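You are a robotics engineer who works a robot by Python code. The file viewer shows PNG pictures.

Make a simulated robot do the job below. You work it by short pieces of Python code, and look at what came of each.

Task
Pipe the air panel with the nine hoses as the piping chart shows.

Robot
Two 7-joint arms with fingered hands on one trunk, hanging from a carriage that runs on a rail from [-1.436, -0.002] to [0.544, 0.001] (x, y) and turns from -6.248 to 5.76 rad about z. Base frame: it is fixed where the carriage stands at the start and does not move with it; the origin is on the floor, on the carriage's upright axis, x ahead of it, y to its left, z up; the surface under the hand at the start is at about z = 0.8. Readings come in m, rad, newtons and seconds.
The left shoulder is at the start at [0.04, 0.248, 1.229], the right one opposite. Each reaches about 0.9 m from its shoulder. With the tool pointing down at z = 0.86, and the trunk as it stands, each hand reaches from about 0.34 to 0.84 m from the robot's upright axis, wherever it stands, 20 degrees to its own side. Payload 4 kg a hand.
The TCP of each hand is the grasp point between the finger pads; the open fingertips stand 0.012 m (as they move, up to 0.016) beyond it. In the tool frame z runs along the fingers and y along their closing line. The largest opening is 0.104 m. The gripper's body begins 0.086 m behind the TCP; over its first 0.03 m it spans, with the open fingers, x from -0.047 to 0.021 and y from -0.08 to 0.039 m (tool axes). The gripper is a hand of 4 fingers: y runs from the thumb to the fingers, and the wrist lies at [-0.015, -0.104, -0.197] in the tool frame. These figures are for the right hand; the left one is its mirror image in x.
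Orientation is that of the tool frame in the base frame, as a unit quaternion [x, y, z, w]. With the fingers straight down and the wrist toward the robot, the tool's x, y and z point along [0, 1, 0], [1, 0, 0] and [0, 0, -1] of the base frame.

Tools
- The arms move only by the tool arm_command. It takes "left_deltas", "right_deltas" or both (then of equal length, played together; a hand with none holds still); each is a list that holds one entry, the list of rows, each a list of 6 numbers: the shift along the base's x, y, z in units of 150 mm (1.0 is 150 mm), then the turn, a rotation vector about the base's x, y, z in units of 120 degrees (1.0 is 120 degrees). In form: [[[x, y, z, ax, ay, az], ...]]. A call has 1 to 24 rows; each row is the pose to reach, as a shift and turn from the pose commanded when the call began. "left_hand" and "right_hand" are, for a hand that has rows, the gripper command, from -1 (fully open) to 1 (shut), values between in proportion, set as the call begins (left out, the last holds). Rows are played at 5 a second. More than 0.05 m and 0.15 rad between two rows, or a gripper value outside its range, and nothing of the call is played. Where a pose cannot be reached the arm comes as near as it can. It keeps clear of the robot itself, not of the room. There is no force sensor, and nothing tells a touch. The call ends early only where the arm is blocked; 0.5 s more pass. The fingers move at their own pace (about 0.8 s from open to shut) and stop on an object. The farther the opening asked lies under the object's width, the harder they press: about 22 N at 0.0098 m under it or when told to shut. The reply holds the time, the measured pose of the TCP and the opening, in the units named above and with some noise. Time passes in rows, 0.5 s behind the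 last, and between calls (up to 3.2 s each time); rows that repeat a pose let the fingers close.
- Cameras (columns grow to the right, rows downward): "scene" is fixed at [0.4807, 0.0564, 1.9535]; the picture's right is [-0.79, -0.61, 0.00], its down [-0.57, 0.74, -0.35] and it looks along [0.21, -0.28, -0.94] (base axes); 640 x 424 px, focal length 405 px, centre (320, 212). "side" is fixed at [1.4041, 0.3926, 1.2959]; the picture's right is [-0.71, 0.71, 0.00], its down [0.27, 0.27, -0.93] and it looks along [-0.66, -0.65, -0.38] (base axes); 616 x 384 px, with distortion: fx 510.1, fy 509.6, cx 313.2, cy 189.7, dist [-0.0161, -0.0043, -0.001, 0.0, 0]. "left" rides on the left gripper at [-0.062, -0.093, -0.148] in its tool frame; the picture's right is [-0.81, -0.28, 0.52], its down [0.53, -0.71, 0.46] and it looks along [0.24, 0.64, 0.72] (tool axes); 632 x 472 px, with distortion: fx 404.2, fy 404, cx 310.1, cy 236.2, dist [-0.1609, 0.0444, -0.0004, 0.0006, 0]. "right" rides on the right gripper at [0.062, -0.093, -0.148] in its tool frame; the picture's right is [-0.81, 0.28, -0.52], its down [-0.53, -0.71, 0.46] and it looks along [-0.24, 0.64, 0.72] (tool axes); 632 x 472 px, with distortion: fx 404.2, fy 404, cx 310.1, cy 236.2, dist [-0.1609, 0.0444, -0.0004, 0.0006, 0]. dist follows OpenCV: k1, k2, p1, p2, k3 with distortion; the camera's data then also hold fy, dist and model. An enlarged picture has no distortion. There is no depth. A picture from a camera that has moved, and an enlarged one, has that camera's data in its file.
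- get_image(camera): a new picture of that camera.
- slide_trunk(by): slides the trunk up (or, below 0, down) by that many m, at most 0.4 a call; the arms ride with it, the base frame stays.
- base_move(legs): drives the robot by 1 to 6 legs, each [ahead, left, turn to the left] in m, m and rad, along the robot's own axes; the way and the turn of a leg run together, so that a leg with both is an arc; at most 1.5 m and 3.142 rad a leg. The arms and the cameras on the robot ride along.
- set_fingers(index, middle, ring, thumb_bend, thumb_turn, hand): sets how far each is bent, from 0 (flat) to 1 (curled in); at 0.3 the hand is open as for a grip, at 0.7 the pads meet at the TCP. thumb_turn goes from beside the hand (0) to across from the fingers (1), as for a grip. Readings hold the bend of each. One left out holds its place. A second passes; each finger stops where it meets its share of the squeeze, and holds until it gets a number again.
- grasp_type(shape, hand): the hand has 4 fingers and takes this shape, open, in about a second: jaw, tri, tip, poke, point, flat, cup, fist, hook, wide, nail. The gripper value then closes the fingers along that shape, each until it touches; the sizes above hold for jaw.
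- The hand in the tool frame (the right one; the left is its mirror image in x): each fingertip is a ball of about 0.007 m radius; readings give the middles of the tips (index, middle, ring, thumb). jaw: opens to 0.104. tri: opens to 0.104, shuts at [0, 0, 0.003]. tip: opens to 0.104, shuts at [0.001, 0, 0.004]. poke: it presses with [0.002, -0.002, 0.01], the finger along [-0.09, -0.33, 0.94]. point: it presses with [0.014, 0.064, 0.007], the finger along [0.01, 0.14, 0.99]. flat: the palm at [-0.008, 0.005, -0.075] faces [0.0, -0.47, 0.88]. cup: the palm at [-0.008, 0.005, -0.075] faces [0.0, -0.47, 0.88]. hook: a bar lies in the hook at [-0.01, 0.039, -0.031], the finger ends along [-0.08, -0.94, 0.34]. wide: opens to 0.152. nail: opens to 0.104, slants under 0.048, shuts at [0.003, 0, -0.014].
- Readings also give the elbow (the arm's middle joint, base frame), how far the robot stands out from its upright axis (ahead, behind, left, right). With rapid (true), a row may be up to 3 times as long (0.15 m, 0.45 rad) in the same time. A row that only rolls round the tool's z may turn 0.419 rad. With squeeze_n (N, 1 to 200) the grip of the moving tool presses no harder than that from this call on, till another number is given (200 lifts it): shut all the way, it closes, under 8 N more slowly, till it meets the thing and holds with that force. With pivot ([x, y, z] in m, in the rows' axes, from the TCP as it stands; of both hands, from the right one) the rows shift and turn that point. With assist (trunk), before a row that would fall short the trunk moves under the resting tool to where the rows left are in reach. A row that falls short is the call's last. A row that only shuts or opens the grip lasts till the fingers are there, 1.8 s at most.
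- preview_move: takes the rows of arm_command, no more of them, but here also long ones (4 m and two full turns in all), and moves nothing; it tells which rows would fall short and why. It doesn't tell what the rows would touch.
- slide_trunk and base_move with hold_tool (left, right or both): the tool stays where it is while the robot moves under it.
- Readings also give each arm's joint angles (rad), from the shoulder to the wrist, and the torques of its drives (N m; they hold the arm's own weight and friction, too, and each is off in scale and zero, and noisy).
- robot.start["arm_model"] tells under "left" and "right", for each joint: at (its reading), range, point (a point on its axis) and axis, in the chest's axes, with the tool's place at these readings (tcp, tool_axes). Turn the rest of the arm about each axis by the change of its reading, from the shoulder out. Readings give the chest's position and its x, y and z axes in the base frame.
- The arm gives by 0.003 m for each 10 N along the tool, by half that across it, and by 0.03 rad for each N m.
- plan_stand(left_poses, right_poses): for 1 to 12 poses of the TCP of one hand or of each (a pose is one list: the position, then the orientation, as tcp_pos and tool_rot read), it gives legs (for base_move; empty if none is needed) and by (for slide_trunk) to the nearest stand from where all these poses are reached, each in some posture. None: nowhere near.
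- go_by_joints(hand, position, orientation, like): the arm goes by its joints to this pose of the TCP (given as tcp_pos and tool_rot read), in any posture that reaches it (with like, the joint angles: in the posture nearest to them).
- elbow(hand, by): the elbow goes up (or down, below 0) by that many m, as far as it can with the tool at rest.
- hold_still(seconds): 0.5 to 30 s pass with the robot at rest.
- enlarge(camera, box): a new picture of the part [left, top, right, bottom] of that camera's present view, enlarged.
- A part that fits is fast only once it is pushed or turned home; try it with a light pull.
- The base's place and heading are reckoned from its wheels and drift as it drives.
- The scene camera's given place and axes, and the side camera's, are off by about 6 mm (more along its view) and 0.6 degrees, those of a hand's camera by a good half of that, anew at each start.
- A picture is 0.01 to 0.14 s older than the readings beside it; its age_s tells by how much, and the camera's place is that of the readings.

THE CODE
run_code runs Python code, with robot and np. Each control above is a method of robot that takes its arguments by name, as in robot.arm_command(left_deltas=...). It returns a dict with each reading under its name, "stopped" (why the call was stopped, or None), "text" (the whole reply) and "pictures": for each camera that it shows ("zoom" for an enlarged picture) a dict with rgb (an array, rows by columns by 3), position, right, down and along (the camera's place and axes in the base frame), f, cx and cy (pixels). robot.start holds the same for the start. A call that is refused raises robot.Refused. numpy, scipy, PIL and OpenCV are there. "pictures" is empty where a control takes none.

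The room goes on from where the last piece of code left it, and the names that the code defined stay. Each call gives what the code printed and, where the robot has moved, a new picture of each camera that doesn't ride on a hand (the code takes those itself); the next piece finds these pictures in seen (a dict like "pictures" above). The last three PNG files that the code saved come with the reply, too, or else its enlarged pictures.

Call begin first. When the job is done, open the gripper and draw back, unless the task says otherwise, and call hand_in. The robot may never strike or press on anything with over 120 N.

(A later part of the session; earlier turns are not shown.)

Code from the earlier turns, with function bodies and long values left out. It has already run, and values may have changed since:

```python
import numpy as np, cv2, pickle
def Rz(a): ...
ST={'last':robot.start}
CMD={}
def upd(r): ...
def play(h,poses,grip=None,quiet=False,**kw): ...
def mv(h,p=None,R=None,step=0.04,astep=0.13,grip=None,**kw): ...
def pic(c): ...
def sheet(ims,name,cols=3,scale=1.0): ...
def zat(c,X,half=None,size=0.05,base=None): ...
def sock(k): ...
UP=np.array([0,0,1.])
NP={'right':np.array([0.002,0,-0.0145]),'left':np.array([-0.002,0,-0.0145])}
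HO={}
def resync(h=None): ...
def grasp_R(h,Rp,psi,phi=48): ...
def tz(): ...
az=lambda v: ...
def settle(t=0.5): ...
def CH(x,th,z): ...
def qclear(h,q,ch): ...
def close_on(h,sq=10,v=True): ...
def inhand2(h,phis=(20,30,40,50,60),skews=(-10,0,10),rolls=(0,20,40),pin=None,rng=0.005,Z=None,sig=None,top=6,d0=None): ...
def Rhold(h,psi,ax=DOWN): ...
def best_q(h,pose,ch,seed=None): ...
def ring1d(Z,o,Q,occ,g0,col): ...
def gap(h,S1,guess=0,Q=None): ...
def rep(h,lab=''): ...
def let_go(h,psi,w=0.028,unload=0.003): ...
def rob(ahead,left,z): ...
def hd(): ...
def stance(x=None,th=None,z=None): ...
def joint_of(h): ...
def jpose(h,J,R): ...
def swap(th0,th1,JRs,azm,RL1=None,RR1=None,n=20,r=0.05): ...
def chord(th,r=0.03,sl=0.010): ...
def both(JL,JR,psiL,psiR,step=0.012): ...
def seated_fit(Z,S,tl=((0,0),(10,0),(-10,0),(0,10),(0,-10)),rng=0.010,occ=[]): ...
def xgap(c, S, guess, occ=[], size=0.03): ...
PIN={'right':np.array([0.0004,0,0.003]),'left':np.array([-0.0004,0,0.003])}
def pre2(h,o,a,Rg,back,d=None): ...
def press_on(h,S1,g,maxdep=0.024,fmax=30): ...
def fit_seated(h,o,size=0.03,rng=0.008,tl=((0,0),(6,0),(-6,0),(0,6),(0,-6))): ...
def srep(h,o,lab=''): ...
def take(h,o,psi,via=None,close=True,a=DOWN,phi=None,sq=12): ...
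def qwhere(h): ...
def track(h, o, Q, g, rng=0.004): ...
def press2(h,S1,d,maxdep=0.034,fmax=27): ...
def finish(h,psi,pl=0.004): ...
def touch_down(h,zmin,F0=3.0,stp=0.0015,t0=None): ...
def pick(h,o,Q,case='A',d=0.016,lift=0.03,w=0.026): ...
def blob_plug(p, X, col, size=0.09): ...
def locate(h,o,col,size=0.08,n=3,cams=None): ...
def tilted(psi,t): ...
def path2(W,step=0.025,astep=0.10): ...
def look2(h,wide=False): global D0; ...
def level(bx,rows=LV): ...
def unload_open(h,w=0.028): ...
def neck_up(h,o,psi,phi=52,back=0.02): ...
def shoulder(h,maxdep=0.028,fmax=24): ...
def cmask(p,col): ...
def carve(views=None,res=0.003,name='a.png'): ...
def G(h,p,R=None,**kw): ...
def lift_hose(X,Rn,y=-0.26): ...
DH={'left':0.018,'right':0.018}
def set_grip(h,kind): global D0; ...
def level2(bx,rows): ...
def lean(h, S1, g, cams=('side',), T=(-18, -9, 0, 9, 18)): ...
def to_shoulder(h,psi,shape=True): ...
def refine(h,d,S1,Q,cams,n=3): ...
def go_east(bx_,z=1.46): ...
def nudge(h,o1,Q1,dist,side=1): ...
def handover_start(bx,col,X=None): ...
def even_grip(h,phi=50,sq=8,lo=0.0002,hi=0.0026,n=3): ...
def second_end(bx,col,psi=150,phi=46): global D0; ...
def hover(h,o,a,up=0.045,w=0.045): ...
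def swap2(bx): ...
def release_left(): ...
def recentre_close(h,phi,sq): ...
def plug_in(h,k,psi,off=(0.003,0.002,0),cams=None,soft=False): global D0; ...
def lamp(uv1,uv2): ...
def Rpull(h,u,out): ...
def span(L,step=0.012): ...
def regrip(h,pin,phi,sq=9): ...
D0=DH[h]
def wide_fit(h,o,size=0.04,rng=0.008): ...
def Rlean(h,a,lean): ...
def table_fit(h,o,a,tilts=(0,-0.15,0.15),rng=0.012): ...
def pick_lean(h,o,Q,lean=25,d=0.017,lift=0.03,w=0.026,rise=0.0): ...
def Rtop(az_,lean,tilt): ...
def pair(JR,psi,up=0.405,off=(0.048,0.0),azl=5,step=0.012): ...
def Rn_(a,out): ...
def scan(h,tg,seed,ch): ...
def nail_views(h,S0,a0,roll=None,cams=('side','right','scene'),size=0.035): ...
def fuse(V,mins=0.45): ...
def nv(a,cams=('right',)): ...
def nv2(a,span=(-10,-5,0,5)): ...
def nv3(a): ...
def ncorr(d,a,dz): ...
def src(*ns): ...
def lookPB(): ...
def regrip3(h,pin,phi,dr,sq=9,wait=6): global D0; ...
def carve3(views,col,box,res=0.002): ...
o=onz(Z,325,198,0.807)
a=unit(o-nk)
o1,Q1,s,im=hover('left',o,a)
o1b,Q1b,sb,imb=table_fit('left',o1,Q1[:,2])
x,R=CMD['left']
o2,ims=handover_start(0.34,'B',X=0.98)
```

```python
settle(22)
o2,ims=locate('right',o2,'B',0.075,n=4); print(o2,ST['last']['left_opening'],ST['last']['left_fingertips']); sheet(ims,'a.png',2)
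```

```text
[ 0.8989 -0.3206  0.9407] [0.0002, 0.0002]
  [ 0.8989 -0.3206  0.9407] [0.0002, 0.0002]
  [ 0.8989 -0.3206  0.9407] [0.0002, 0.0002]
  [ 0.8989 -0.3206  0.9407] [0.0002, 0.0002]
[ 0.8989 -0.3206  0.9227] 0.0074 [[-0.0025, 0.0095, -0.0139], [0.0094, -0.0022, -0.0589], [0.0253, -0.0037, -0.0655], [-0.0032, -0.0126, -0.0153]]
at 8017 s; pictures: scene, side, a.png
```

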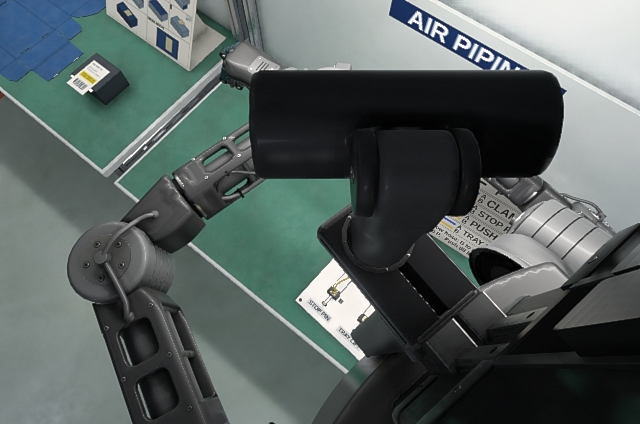

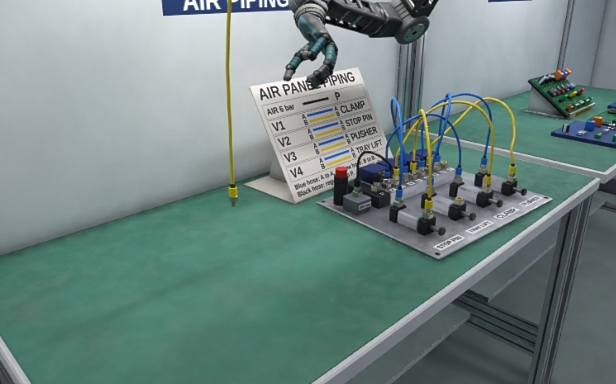

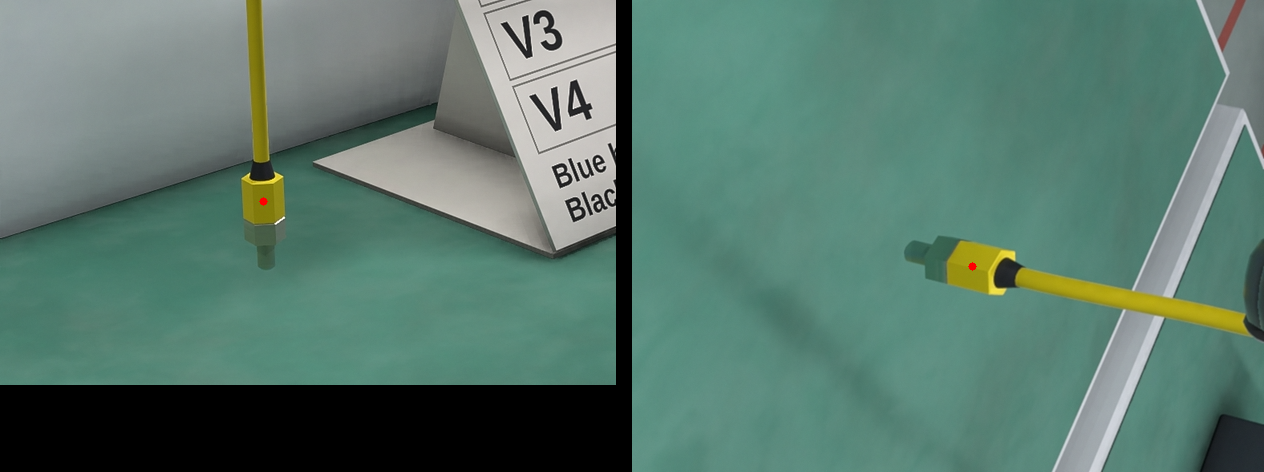

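```python
set_grip('right','tri'); h='right'
out=take('right',o2,182,via=[-0.03,-0.02,0.06],phi=52,sq=10,close=False)
def seat3(h,pin,phi,dr,sq=9):
    global D0
    D0=DH[h]; PIN[h]=np.array(pin); inhand2(h,phis=(phi-5,phi+5),skews=(0,),rolls=(0,15,45),rng=0.008,top=3)
    x,R=CMD[h]; ot,Rt=HO[h]; o=x+R@ot; Q=R@Rt; Rg=grasp_R(h,Q@Rz(dr),az(-R[:,2]),phi)
    mv(h,pre2(h,o,Q[:,2],Rg,0.001),Rg,step=0.003,astep=0.04); settle(1.2)
    for i in range(5):
        im=inhand2(h,phis=(phi,),skews=(0,),rolls=(0,15,45),rng=0.007,top=3); ot,Rt=HO[h]; d=ot-Rt[:,2]*D0-PIN[h]
        if np.linalg.norm(d*[1,0.4,1])<0.0007 or ST['sc']<0.5: break
        mv(h,CMD[h][0]+CMD[h][1]@d*0.9,step=0.003); settle(0.9)
    if ST['sc']<0.5 or np.linalg.norm(d*[1,0.4,1])>0.0014: return False,[im]
    close_on(h,sq,v=False); im2=look2(h); ft=np.array(ST['last'][h+'_fingertips']); dy=ft[0,1]-ft[1,1]; print('index-middle',round(dy*1000,1))
    return True,[im,im2]
ok,ims=seat3('right',[0.0005,0,0.003],52,6); print(ok,ST['last']['left_opening'])
sheet(ims,'a.png',2)
```

```text
[0.155, 0.428, -0.243, 1.457, 1.414, -0.948, -2.361] [0.318, 0.106]
air [ 0.8924 -0.3199  0.9236] moved [-6.6  0.7  0.9] [-0.02 -0.01 -1.  ] score 0.73 corner az 22
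spread [0.1 0.  0. ]
psi 202 o [ 0.8924 -0.3198  0.9237] [-0.01 -0.   -1.  ]
right pinch pt [-0.8 -4.6  5.6] tip [20.6 -4.7 22.9] phi 51.1 skew -0.4 roll(30=flat) 30 score 0.8
right pinch pt [0.8 0.  2.3] tip [22.6 -0.8 19. ] phi 52.7 skew -1.7 roll(30=flat) 30 score 0.8
right pinch pt [0.6 0.2 2.6] tip [22.3 -0.4 19.4] phi 52.1 skew -1.3 roll(30=flat) 30 score 0.8
right pinch pt [0.8 0.1 3.6] tip [22.3  0.2 20.8] phi 51.5 skew 0.2 roll(30=flat) 36 score 0.76
right pinch pt [0.3 0.7 2.4] tip [21.6  1.1 19.7] phi 50.8 skew 0.7 roll(30=flat) 36 score 0.77
right pinch pt [-0.1 -0.4  3.3] tip [21.3 -0.2 20.6] phi 51.0 skew 0.5 roll(30=flat) 36 score 0.76
opening 0.012 [[0.0084, 0.0135, 0.004], [-0.0087, 0.0127, 0.0029], [-0.025, -0.0046, -0.0652], [-0.0001, -0.0109, 0.0024]]
right pinch pt [-0.5 -1.   4.1] tip [17.9 -3.5 24.3] phi 42.4 skew -5.3 roll(30=flat) 40 score 0.68
index-middle 0.8
True 0.0073
at 8039 s; pictures: scene, side, a.png
```

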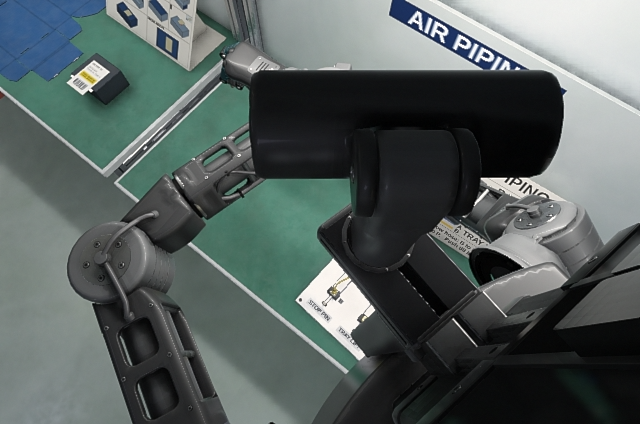

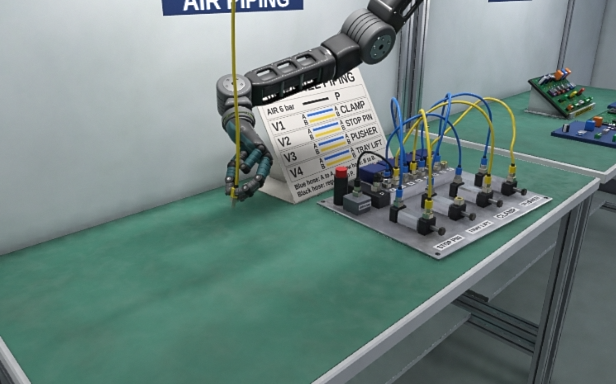

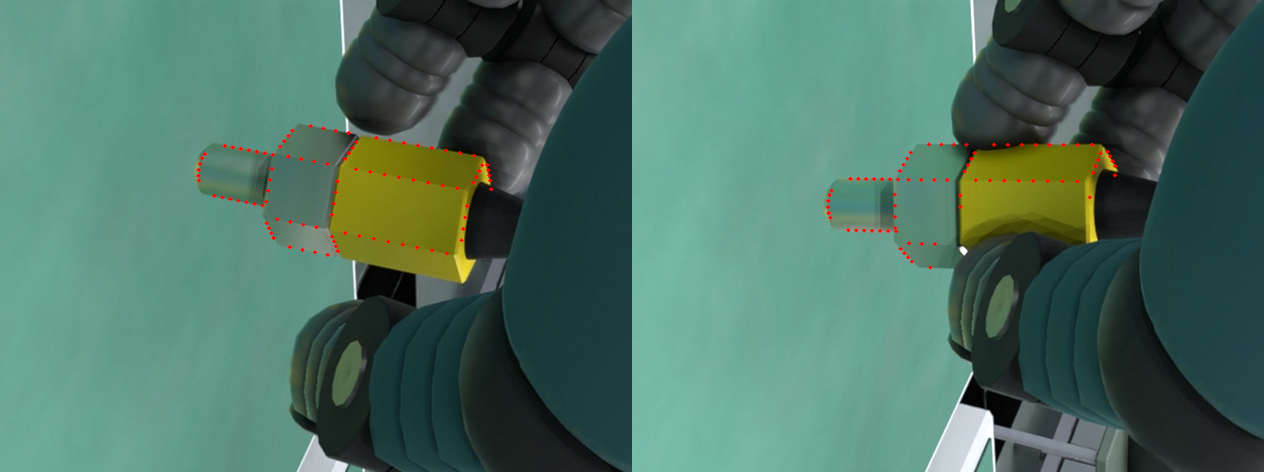

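```python
ok,ims=regrip3('right',[0.0005,0,0.0024],53,7,wait=4); print(ok,ST['last']['left_opening'])
sheet(ims,'a.png',2)
```

```text
right pinch pt [-0.2 -0.2  3.5] tip [21.1  0.2 20.9] phi 50.7 skew 0.9 roll(30=flat) 36 score 0.78
right pinch pt [1.  0.4 2.5] tip [23.4 -0.1 18.4] phi 54.6 skew -1.0 roll(30=flat) 37 score 0.82
opening 0.005 [[0.0079, 0.0047, 0.0037], [-0.0089, 0.0114, 0.0035], [-0.025, -0.0048, -0.065], [-0.0003, -0.0095, 0.003]]
right pinch pt [-2.6 -3.3 -3.5] tip [12.3  5.5 17.9] phi 35.0 skew 18.6 roll(30=flat) 37 score 0.31
index-middle -6.7
False 0.0073
at 8053 s; pictures: scene, side, a.png
```

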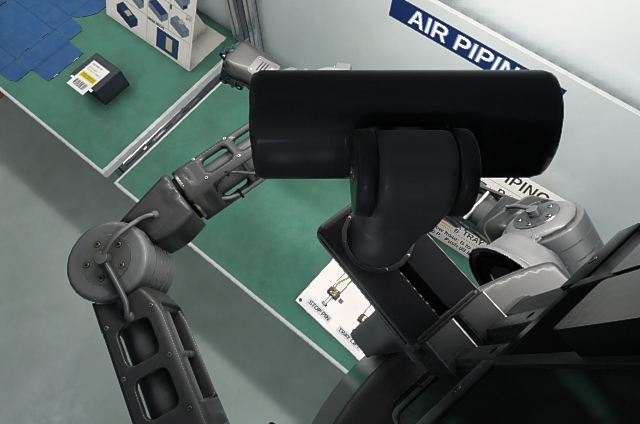

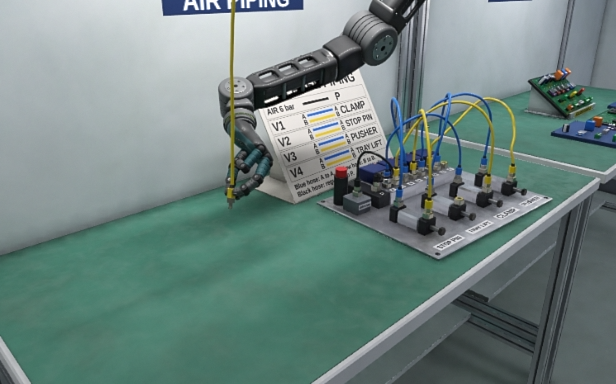

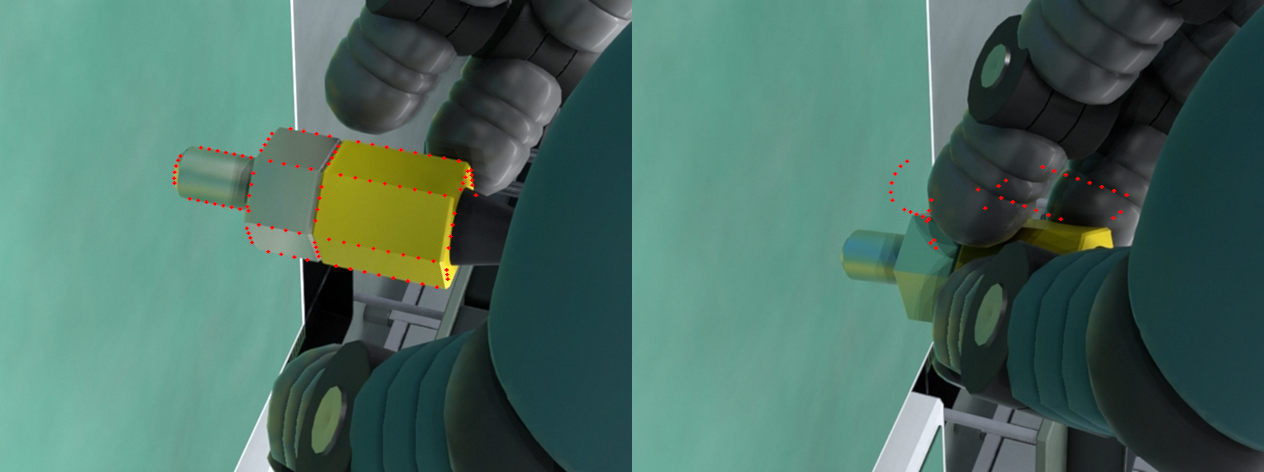

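```python
ok,ims=regrip3('right',[0.0005,0,0.0024],51,10,wait=5); print(ok,ST['last']['left_opening'])
sheet(ims,'a.png',2)
```

```text
right pinch pt [ 0.4 -0.3  3.1] tip [22.9 -0.9 19. ] phi 54.7 skew -1.1 roll(30=flat) 37 score 0.82
right pinch pt [0.2 0.8 4.6] tip [21.   1.5 22.6] phi 49.1 skew 1.5 roll(30=flat) 40 score 0.78
right pinch pt [ 0.5 -0.1  2.6] tip [21.3  0.6 20.5] phi 49.1 skew 1.4 roll(30=flat) 40 score 0.77
opening 0.0047 [[0.0092, 0.01, 0.0048], [-0.0092, 0.0075, 0.0027], [-0.0249, -0.0052, -0.0646], [-0.0006, -0.0122, 0.0032]]
right pinch pt [ 0.9 -3.4  2.9] tip [18.5 -7.  23.7] phi 40.2 skew -7.5 roll(30=flat) 47 score 0.71
index-middle 2.5
False 0.0073
at 8070 s; pictures: scene, side, a.png
```

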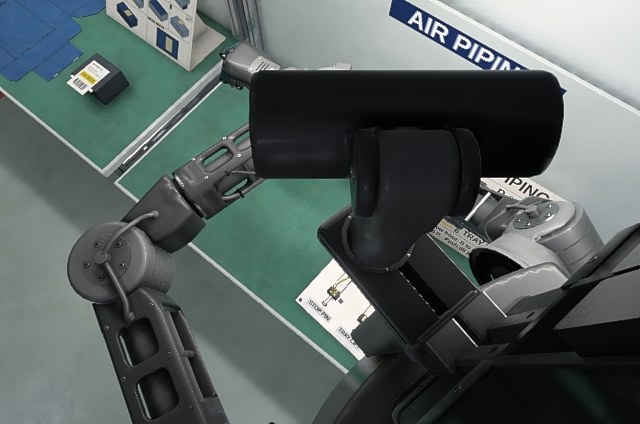

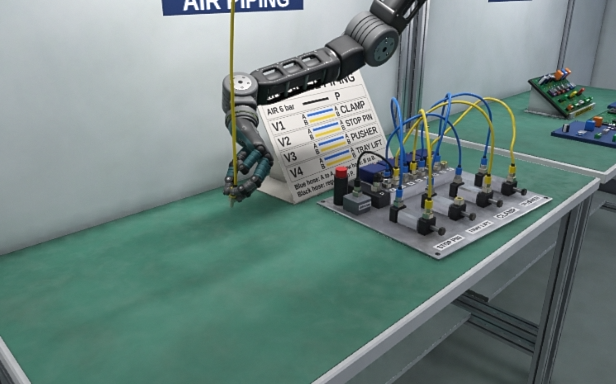

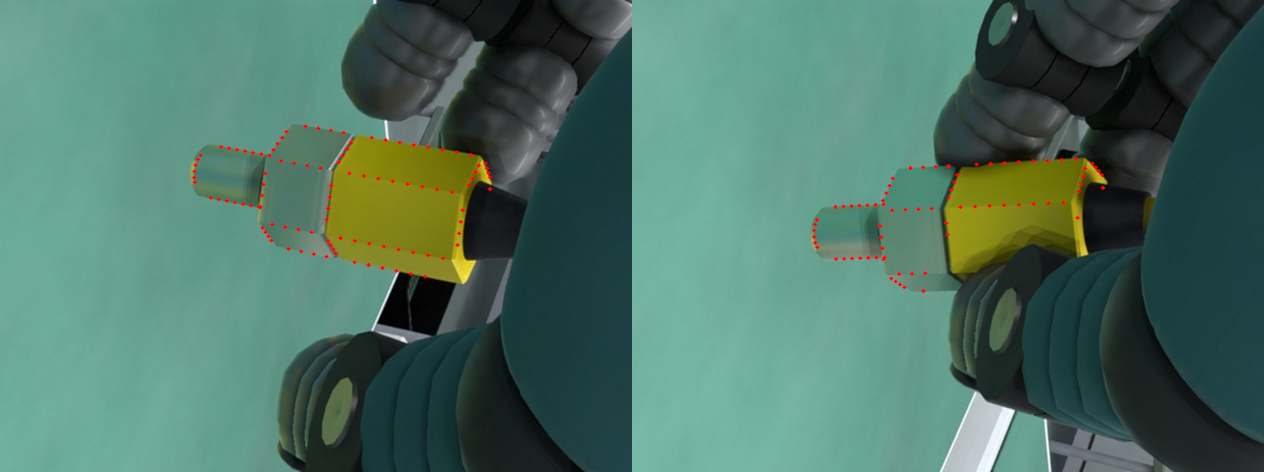

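```python
play('right',[CMD['right']]*3,grip=1.0,squeeze_n=8)
r=swap2(0.34); im=look2('right'); print(ST['last']['right_fingertips'],ST['last']['right_opening'])
sheet([im,pic('side')],'a.png',2)
```

```text
right pinch pt [ 1.4 -3.5  2. ] tip [ 18.8 -10.4  22.1] phi 41.0 skew -14.6 roll(30=flat) 47 score 0.91
[[0.0099, 0.0091, 0.0059], [-0.0086, 0.0077, 0.0029], [-0.025, -0.0042, -0.0661], [-0.0013, -0.0124, 0.0026]] 0.0042
at 8082 s; pictures: scene, side, a.png
```

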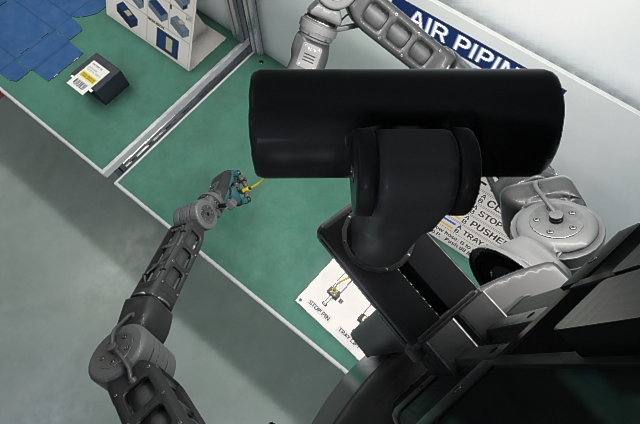

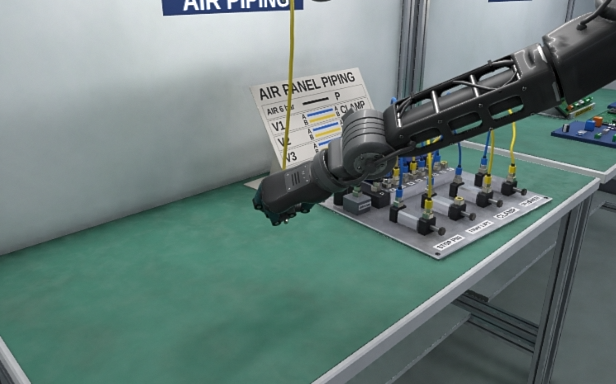

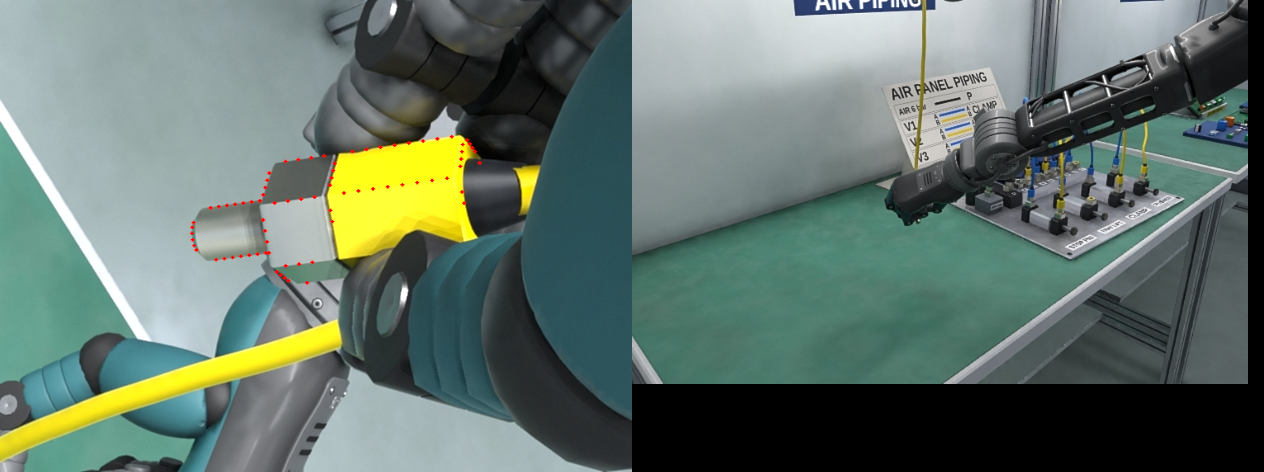

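```python
release_left(); r=upd(robot.elbow(hand='left',by=-0.16)); resync('left'); print(r['left_joint angles'])
o2,ims=locate('left',joint_of('right')+[0.07,0.08,-0.40],'B',0.085,n=2)
print(o2,ST['last']['right_fingertips'])
ok=False
if o2 is not None and o2[1]>-0.28 and o2[2]>0.87:
    set_grip('left','tip'); ok,im2=take('left',o2,150,phi=49,sq=200); print(ok,ST['last']['right_fingertips'],ST['last']['left_opening']); ims=im2
ims.append(look2('right')); sheet(ims[-3:],'a.png',3,scale=0.8)
```

```text
released [[0.0099, 0.0091, 0.0059], [-0.0079, 0.0076, 0.0041]]
[[0.0099, 0.0091, 0.0059], [-0.0079, 0.0076, 0.0041]]
[0.991, 0.963, -1.705, 2.054, 0.304, -0.239, -0.367] [[0.0107, 0.0106, 0.0053], [-0.0093, 0.0075, 0.0033]]
[-0.002, 0.588, -0.534, 2.051, 0.969, -0.759, -1.642]
  [ 0.8595 -0.203   0.9223] [0.0007, 0.0007]
  [ 0.8596 -0.2029  0.9224] [0.0007, 0.0007]
[ 0.8596 -0.203   0.9043] [[0.0107, 0.0106, 0.0053], [-0.0087, 0.008, 0.0036], [-0.025, -0.0042, -0.0661], [-0.0032, -0.0111, 0.0032]]
[0.206, 0.213, -0.717, 1.545, 0.827, -0.649, -1.733] [0.188, 0.106]
air [ 0.8589 -0.2014  0.9064] moved [-0.7  1.5  2.1] [-0.04  0.04 -1.  ] score 0.88 corner az 4
spread [0. 0. 0.]
psi 123 o [ 0.859  -0.2014  0.9064] [-0.04  0.03 -1.  ]
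left pinch pt [0.7 0.7 4.2] tip [-22.1  -0.1  23.7] phi 49.5 skew -1.4 roll(30=flat) 30 score 0.84
opening 0.0093 [[-0.0007, 0.0109, 0.003], [0.0074, -0.0025, -0.0583], [0.0245, -0.0032, -0.0651], [-0.0007, -0.0105, 0.0017]]
left pinch pt [ 0.2 -0.4  4.5] tip [-22.1  -2.5  24.4] phi 48.4 skew -4.0 roll(30=flat) 32 score 0.82
True [[0.0091, 0.0107, 0.0053], [-0.0083, 0.0069, 0.0041], [-0.025, -0.0042, -0.0661], [-0.0031, -0.0128, 0.0035]] 0.0093
right pinch pt [ 1.3 -3.4  2.3] tip [17.8 -9.7 23.4] phi 37.9 skew -13.3 roll(30=flat) 47 score 0.87
at 8108 s; pictures: scene, side, a.png
```

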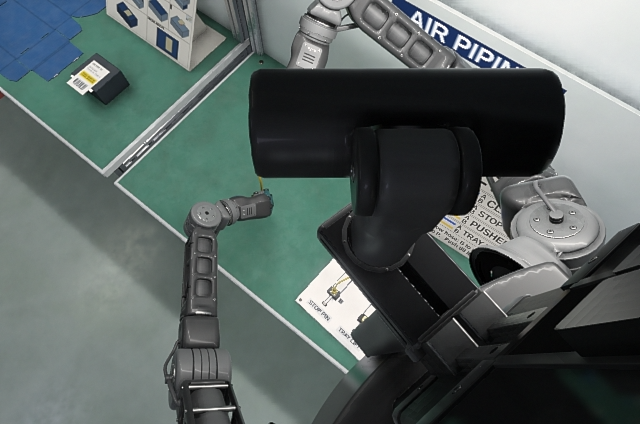

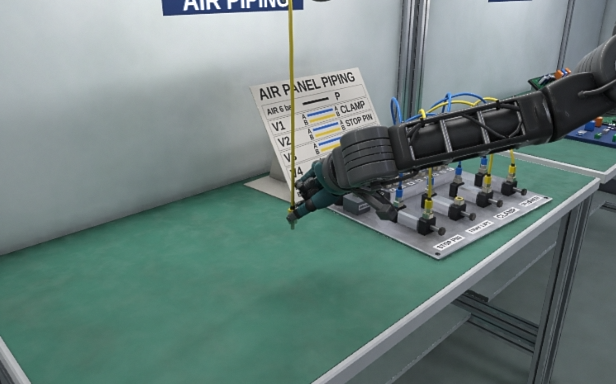

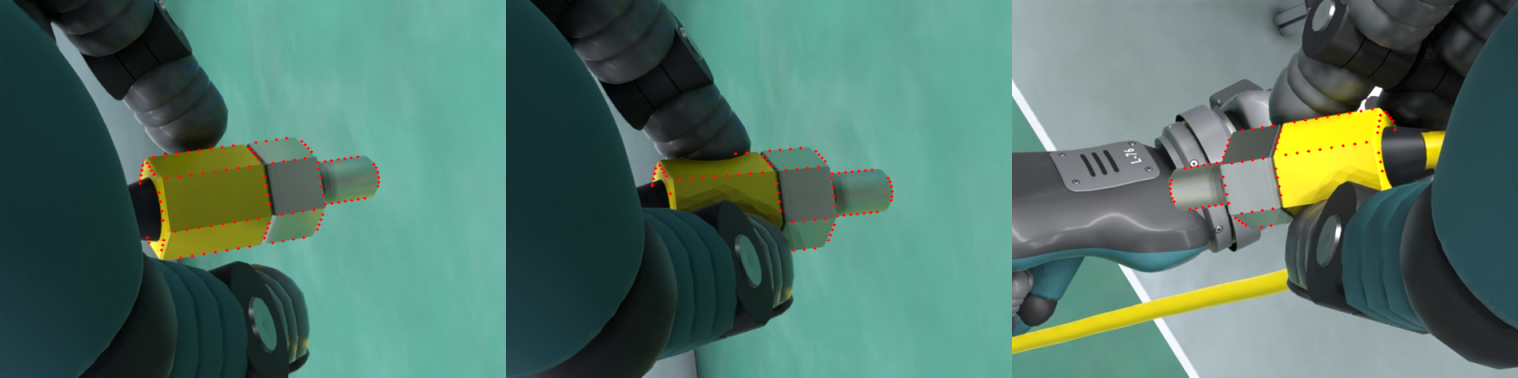

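```python
play('right',[CMD['right']]*2,grip=1.0,squeeze_n=7)
r=level2(0.34,[([0.55,-0.12,1.02],125,0,[0.48,-0.31,1.25],205,15),([0.55,-0.07,1.09],128,0,[0.50,-0.33,1.19],195,5),([0.55,-0.07,1.18],130,0,[0.495,-0.295,1.17],182,0)])
r=upd(robot.elbow(hand='right',by=-0.045)); resync('right'); print(r['right_joint angles'],r['right_elbow'],r['right_fingertips'])
q=np.array(r['right_joint angles']); print([round(float(qclear('right',q,CH(x_,hd(),tz()))),3) for x_ in np.arange(0.3,-0.16,-0.05)])
sheet([look2('left'),look2('right'),pic('side')],'a.png',3,scale=0.8)
for bx_,th_,z_ in ((-0.12,-25,1.36),(-0.15,-25,1.36),(-0.12,-20,1.36),(-0.12,-25,1.39)):
    ch=CH(bx_,th_,z_); print(bx_,th_,z_)
    print('  R in ',best_q('right',jpose('right',sock('V4B')+UP*0.033,Rhold('right',180)),ch))
    print('  R via',best_q('right',jpose('right',[0.22,-0.32,0.97],Rhold('right',182)),ch))
    print('  L hold',best_q('left',jpose('left',[0.36,-0.15,1.14],Rhold('left',122)),ch))
    print('  L in ',best_q('left',jpose('left',sock('TB')+UP*0.033,Rhold('left',112)),ch))
```

```text
[0.232, 0.635, -0.274, 1.936, 1.269, -0.977, -1.337] [0.3594, -0.4556, 1.1936] [[0.0096, 0.0102, 0.0048], [-0.009, 0.0072, 0.0034], [-0.025, -0.0042, -0.0661], [-0.0017, -0.0105, 0.0025]]
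[0.126, 0.126, 0.126, 0.127, 0.138, 0.127, 0.093, 0.066, 0.05, 0.049]
left pinch pt [0.5 0.4 5.9] tip [-22.2  -2.   25.3] phi 49.5 skew -4.6 roll(30=flat) 31 score 0.82
right pinch pt [ 1.9 -3.3  2.3] tip [ 18.1 -10.5  23.4] phi 37.4 skew -15.3 roll(30=flat) 48 score 0.86
-0.12 -25 1.36
  R in  ([-0.03, 0.62, -0.55, 1.78, 1.44, -0.59, -1.83], np.float64(0.0), 0.74, 0.06)
  R via ([-0.08, 0.8, -0.39, 1.99, 1.53, -0.7, -1.71], np.float64(0.0002), 0.52, 0.072)
  L hold ([0.43, 0.7, -0.5, 2.06, 1.47, -1.05, -1.64], np.float64(0.0), 0.45, 0.305)
  L in  ([0.47, 0.53, -0.68, 1.17, 1.86, -1.12, -2.64], np.float64(0.0001), 0.36, 0.095)
-0.15 -25 1.36
  R in  ([0.05, 0.56, -0.57, 1.7, 1.42, -0.62, -1.81], np.float64(0.0), 0.82, 0.052)
  R via ([0.02, 0.73, -0.43, 1.92, 1.49, -0.74, -1.69], np.float64(0.0001), 0.6, 0.076)
  L hold ([0.48, 0.69, -0.5, 1.96, 1.53, -1.08, -1.7], np.float64(0.0), 0.55, 0.305)
  L in  ([0.56, 0.49, -0.69, 1.01, 1.88, -1.17, -2.7], np.float64(0.0002), 0.3, 0.095)
-0.12 -20 1.36
  R in  ([-0.13, 0.69, -0.48, 1.83, 1.47, -0.52, -1.82], np.float64(0.0001), 0.68, 0.075)
  R via ([-0.23, 0.88, -0.29, 2.05, 1.58, -0.61, -1.72], np.float64(0.0), 0.47, 0.058)
  L hold ([0.52, 0.59, -0.58, 1.98, 1.46, -1.1, -1.67], np.float64(0.0), 0.53, 0.305)
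  L in  ([0.56, 0.42, -0.73, 1.05, 1.82, -1.17, -2.67], np.float64(0.0), 0.33, 0.095)
-0.12 -25 1.39
  R in  ([-0.02, 0.58, -0.57, 1.68, 1.52, -0.57, -1.95], np.float64(0.0001), 0.83, 0.084)
  R via ([-0.08, 0.77, -0.42, 1.91, 1.57, -0.68, -1.81], np.float64(0.0), 0.6, 0.077)
  L hold ([0.38, 0.7, -0.52, 2.03, 1.47, -1.01, -1.7], np.float64(0.0), 0.48, 0.305)
  L in  ([0.48, 0.48, -0.68, 1.05, 1.86, -1.13, -2.74], np.float64(0.0), 0.27, 0.095)
at 8113 s; pictures: scene, side, a.png
```

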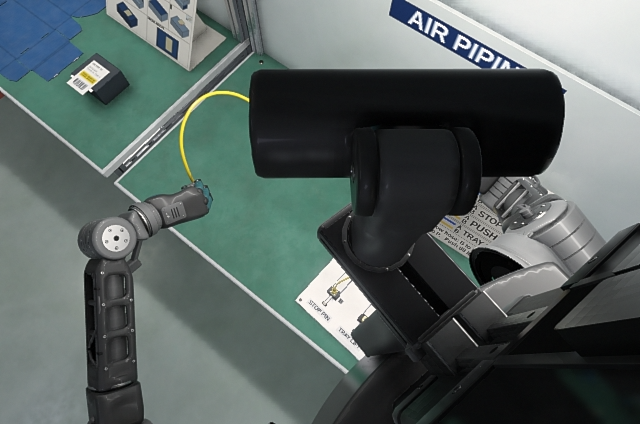

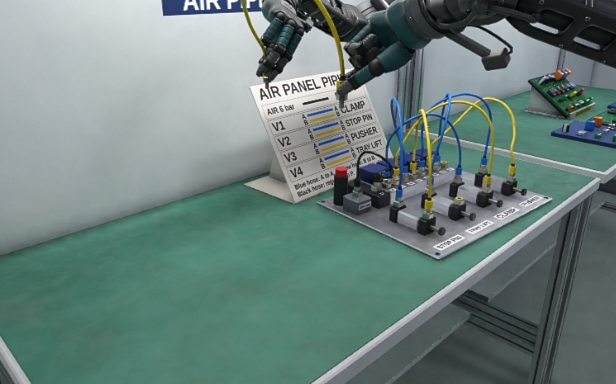

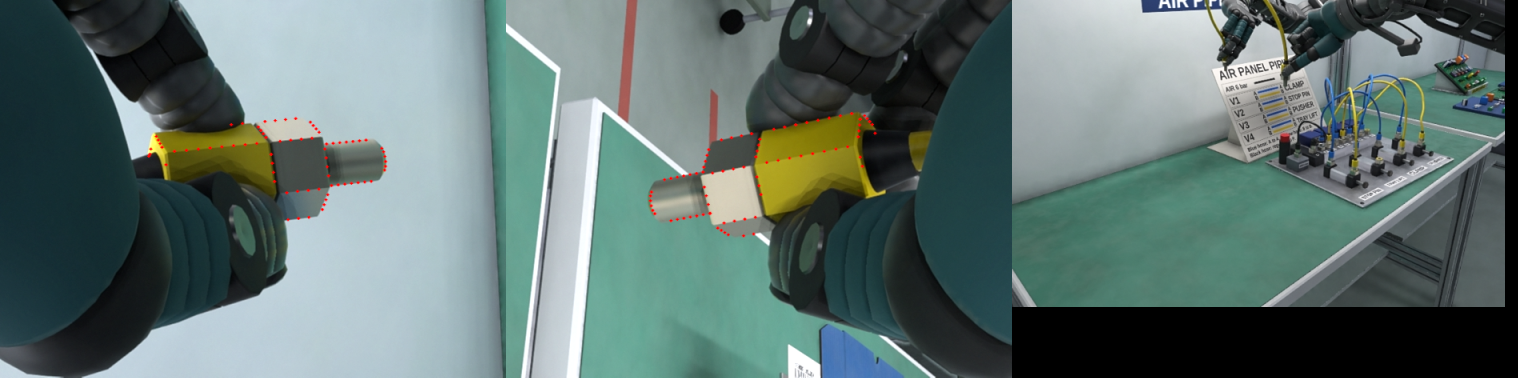

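```python
r=upd(robot.elbow(hand='right',by=-0.035)); resync('right'); print(r['right_joint angles'],r['right_elbow'],r['right_fingertips'])
q=np.array(r['right_joint angles']); cl=[round(float(qclear('right',q,CH(x_,hd(),tz()))),3) for x_ in np.arange(0.3,-0.16,-0.05)]; print(cl)
assert min(cl)>0.07
stance(-0.125,-25); print(joint_of('left'),joint_of('right'),qwhere('right'),ST['last']['right_fingertips'],ST['last']['left_opening'])
both([0.37,-0.17,1.225],[0.215,-0.345,1.165],122,182,step=0.015); print(ST['last']['right_elbow'],qwhere('right'))
stance(None,None,1.375); print(qwhere('right'),joint_of('left'),joint_of('right'))
both([0.36,-0.17,1.15],[0.215,-0.335,1.00],122,182,step=0.012); print(qwhere('right'),ST['last']['right_fingertips'])
V=sock('V4B')
sheet([zat('right',V+UP*0.06,size=0.10),zat('scene',V+UP*0.08,size=0.16),zat('side',V+UP*0.15,size=0.2),pic('left'),look2('left'),look2('right')],'a.png',3,scale=0.8)
```

```text
[0.182, 0.414, -0.108, 1.934, 1.15, -1.173, -1.424] [0.3668, -0.3929, 1.1596] [[0.0096, 0.0102, 0.0048], [-0.009, 0.0072, 0.0034], [-0.025, -0.0042, -0.0661], [-0.0017, -0.0105, 0.0025]]
[0.154, 0.154, 0.154, 0.154, 0.162, 0.175, 0.145, 0.122, 0.108, 0.106]
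stance [-0.1408, 0.0032, -0.44] 1.4465 [0.339, 0.091]
[ 0.3899 -0.1755  1.1781] [ 0.2944 -0.3845  1.1702] [(0.091, [-0.078, -0.415, 1.204], 0.055, 3), (0.112, [0.027, -0.438, 1.248], 0.055, 4), (0.121, [-0.183, -0.393, 1.16], 0.06, 2)] [[0.0096, 0.0102, 0.0048], [-0.009, 0.0072, 0.0034], [-0.025, -0.0042, -0.0661], [-0.0017, -0.0105, 0.0025]] 0.0082
[-0.2539, -0.3812, 1.1567] [(0.09, [-0.041, -0.426, 1.24], 0.055, 4), (0.105, [-0.148, -0.404, 1.199], 0.055, 3), (0.13, [-0.255, -0.383, 1.158], 0.06, 2)]
stance [-0.1408, 0.0032, -0.44] 1.3755 [0.313, 0.059]
[(0.059, [-0.255, -0.382, 1.086], 0.06, 2), (0.09, [-0.041, -0.425, 1.168], 0.055, 4), (0.106, [-0.148, -0.404, 1.127], 0.055, 3)] [ 0.3708 -0.1699  1.1538] [ 0.2142 -0.3444  1.0923]
[(0.047, [-0.27, -0.353, 1.076], 0.06, 2), (0.106, [-0.045, -0.408, 1.104], 0.055, 4), (0.117, [-0.157, -0.38, 1.09], 0.055, 3)] [[0.0096, 0.0102, 0.0048], [-0.009, 0.0072, 0.0034], [-0.025, -0.0042, -0.0661], [-0.0017, -0.0105, 0.0025]]
left pinch pt [ 0.1 -1.1  5. ] tip [-22.6  -2.6  24.5] phi 49.4 skew -2.8 roll(30=flat) 32 score 0.78
right pinch pt [ 2.2 -3.6  1.8] tip [ 18.4 -11.5  22.7] phi 37.7 skew -16.7 roll(30=flat) 47 score 0.74
at 8124 s; pictures: scene, side, a.png
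```

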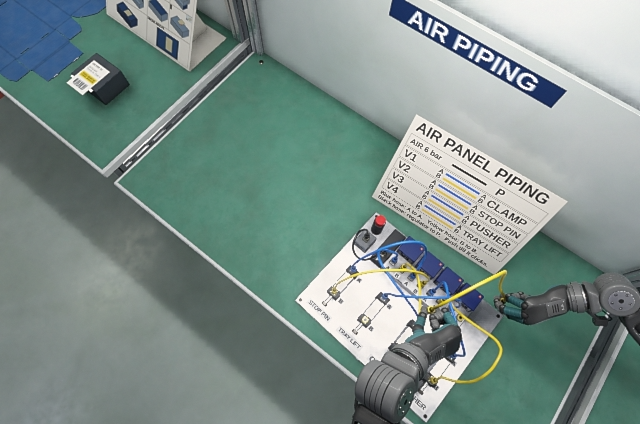

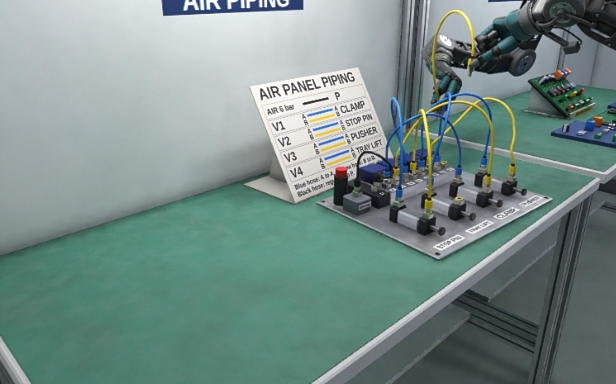

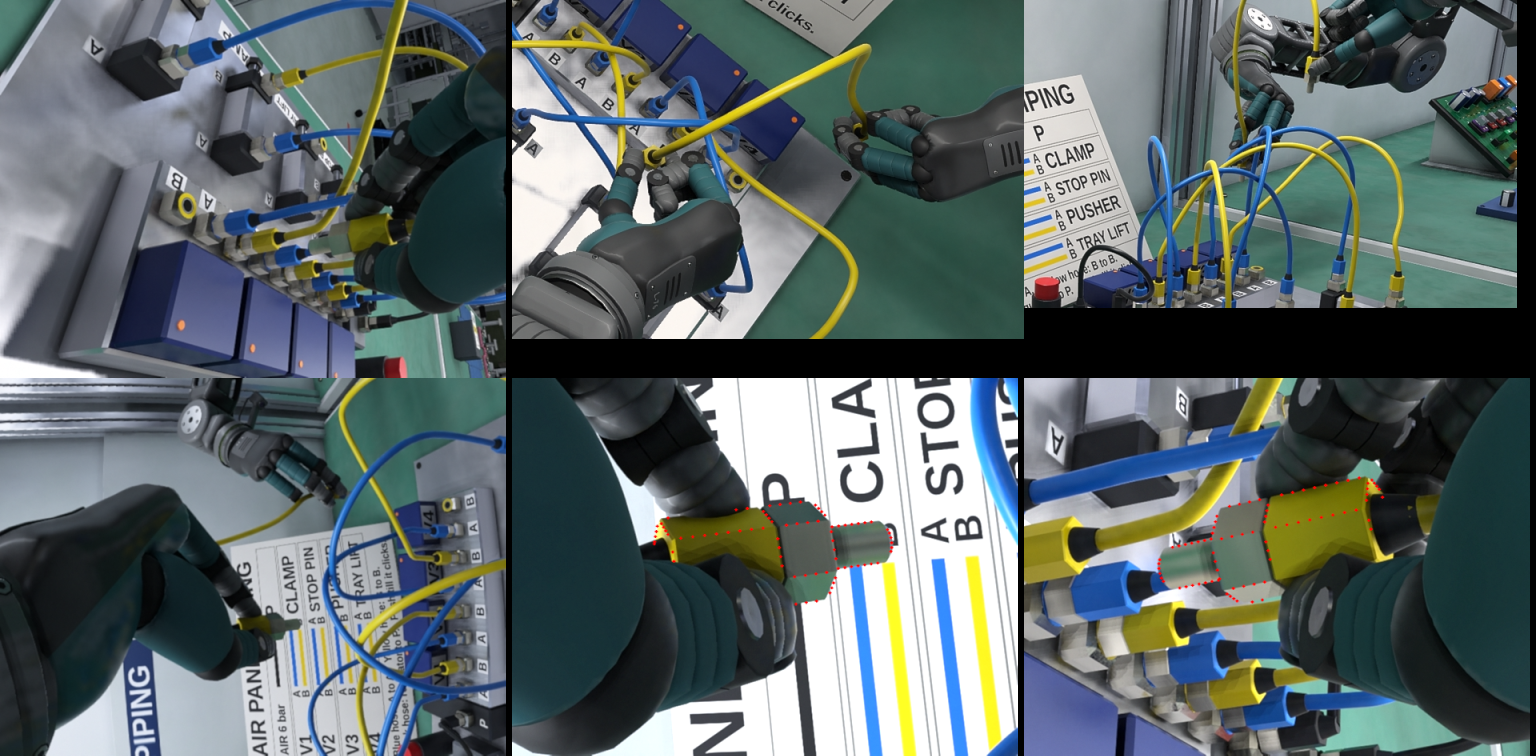

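```python
both([0.36,-0.17,1.145],[0.225,-0.310,0.965],122,182,step=0.01)
both([0.365,-0.17,1.135],[0.243,-0.280,0.94],122,180,step=0.008); print(qwhere('right'),ST['last']['right_fingertips'])
r=upd(robot.elbow(hand='right',by=0.02)); resync('right'); print(r['right_elbow'],qwhere('right'))
look2('right'); ST['col']='B'; st,S1,d=plug_in('right','V4B',180,soft=True); print(st,qwhere('right'),ST['last']['right_fingertips'])
```

```text
[(0.034, [-0.255, -0.308, 1.06], 0.06, 2), (0.11, [-0.141, -0.33, 1.059], 0.055, 3), (0.129, [-0.24, -0.288, 1.155], 0.06, 1)] [[0.0096, 0.0102, 0.0048], [-0.009, 0.0072, 0.0034], [-0.025, -0.0042, -0.0661], [-0.0017, -0.0105, 0.0025]]
[-0.2581, -0.3642, 1.0808] [(0.052, [-0.26, -0.367, 1.08], 0.06, 2), (0.115, [-0.144, -0.37, 1.072], 0.055, 3), (0.131, [0.146, -0.326, 1.025], 0.04, 7)]
right pinch pt [ 2.2 -3.3  2.1] tip [ 18.2 -11.2  23. ] phi 37.3 skew -16.7 roll(30=flat) 48 score 0.81
right pinch pt [ 2.3 -3.3  2.1] tip [ 18.5 -11.6  22.7] phi 38.2 skew -17.6 roll(30=flat) 48 score 0.83
 own d [0.5 5.  5.5] ring 0.99 1.008 tilt [-1.3 -1. ]
  side d [-0.9  3.9  5.6] ring 0.43 plug 0.75 NOT USED
  left d [0.6 4.5 4.2] ring 0.79 plug 0.45 
 fused d [0.9 5.3 5.3] n 2
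right pinch pt [ 2.3 -3.2  2. ] tip [ 18.  -11.2  23.1] phi 36.8 skew -16.8 roll(30=flat) 48 score 0.83
 own d [0.1 0.7 2.7] ring 0.94 1.012 tilt [1.4 0.3]
  side d [-2.  -0.2  2.9] ring 0.44 plug 0.71 NOT USED
  left d [-0.3  0.3  2.1] ring 0.83 plug 0.47 
 fused d [-0.   0.8  2.8] n 2
socket off [ 4.3 -1.3  0. ]
in 5 F [-1.2  0.3  3.5] moved [ 0.1 -0.7 -3. ] gap 9.3 0.78 0.68 tilt [1.5 0.3] slip -0.1
in 9 F [-2.6 -0.4  5.7] moved [-1.   0.3 -6.5] gap 6.6 0.82 0.59 tilt [ 2.2 -0.5] slip -0.4
in 13 F [-4.3 -0.  11.1] moved [ 2.7 -0.3 -7. ] gap 5.8 0.8 0.54 tilt [2.4 1.3] slip -1.3
in
in [(0.047, [-0.253, -0.354, 1.074], 0.06, 2), (0.086, [0.145, -0.329, 0.974], 0.04, 7), (0.099, [0.076, -0.335, 0.924], 0.025, 6)] [[0.0096, 0.0102, 0.0048], [-0.01, 0.0069, 0.004], [-0.025, -0.0042, -0.0661], [-0.0033, -0.0103, 0.0025]]
at 8139 s; pictures: scene, side, a.png
```

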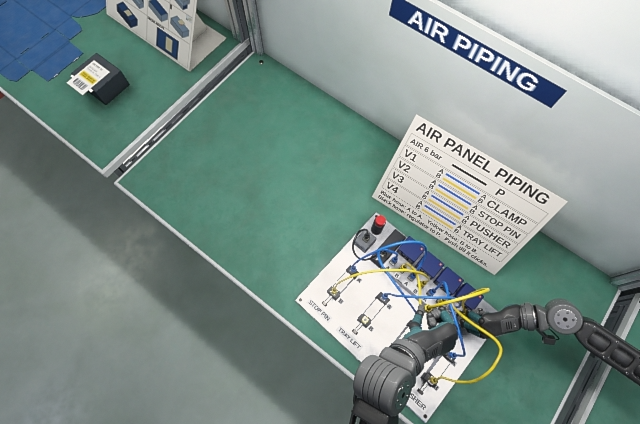

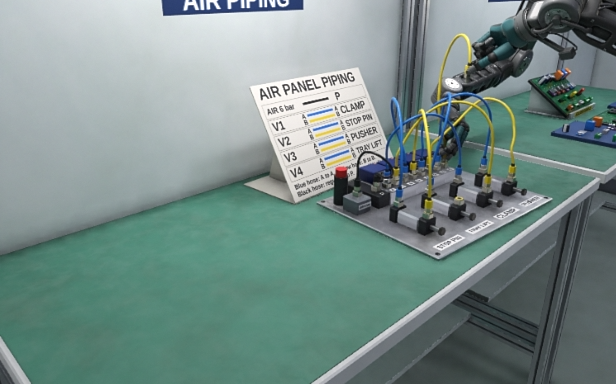

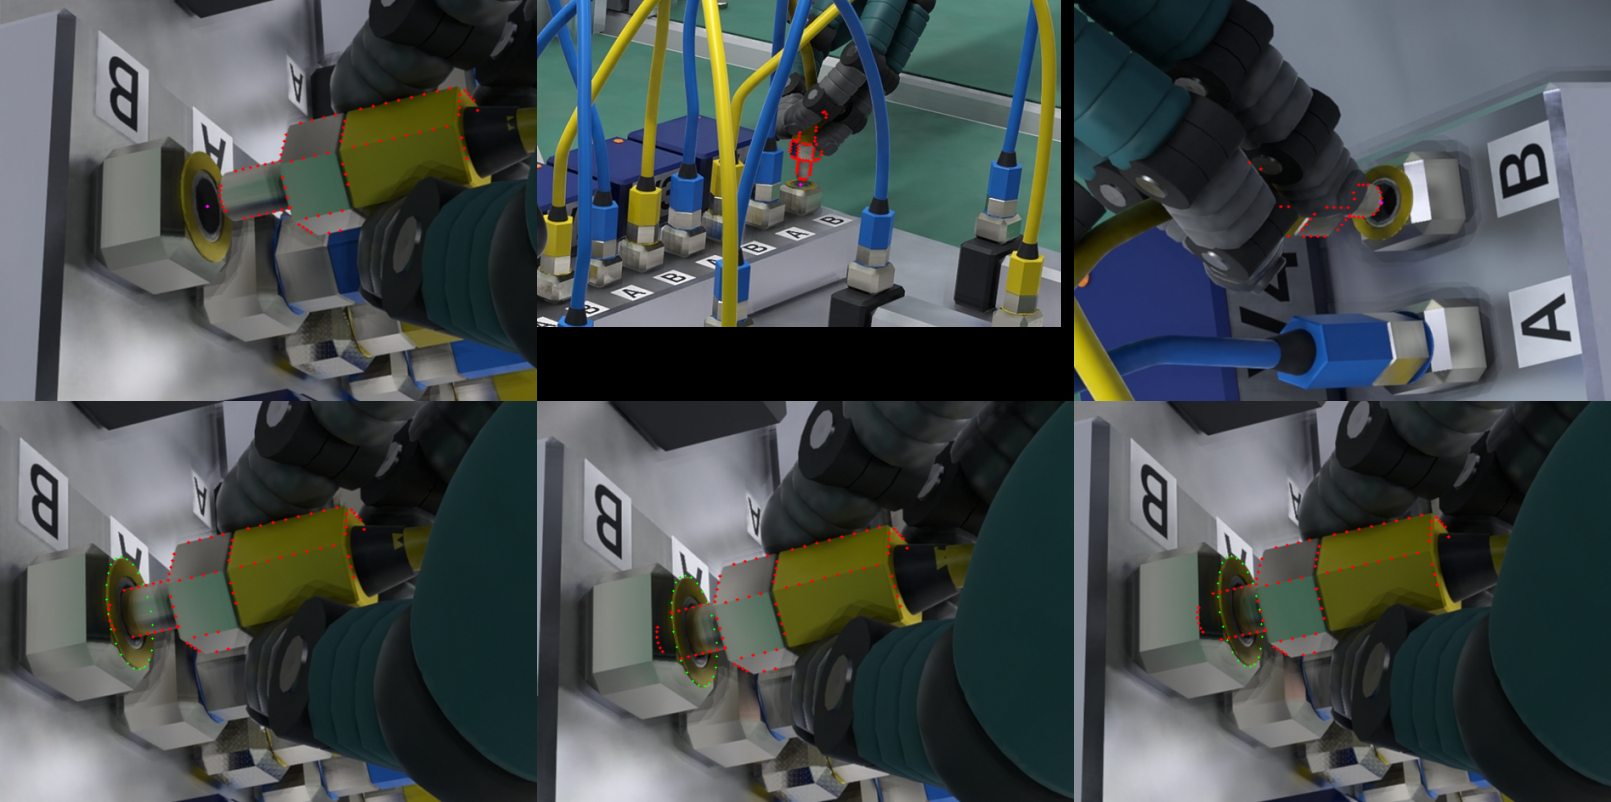

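```python
out=to_shoulder('right',178); print(qwhere('right'))
ims=[zat('right',V+UP*0.025,size=0.035),zat('side',V+UP*0.04,size=0.06),zat('left',V+UP*0.03,size=0.06)]
sheet(ims,'a.png',3,scale=0.8)
```

```text
plug [ 0.2466 -0.2754  0.8599] tilt [1.1 1.3] 0.76 gap 5.9 0.82 neck in tool [-4.4 -2.6 23.3]
 plug [ 0.2469 -0.2756  0.8607] tilt [1.4 1.7] 0.75 gap 5.9 0.84 neck in tool [-0.2 -1.3  3.3]
[(0.06, [-0.254, -0.385, 1.088], 0.06, 2), (0.107, [0.139, -0.325, 0.995], 0.04, 7), (0.116, [0.086, -0.366, 0.941], 0.025, 6)]
at 8153 s; pictures: scene, side, a.png
```

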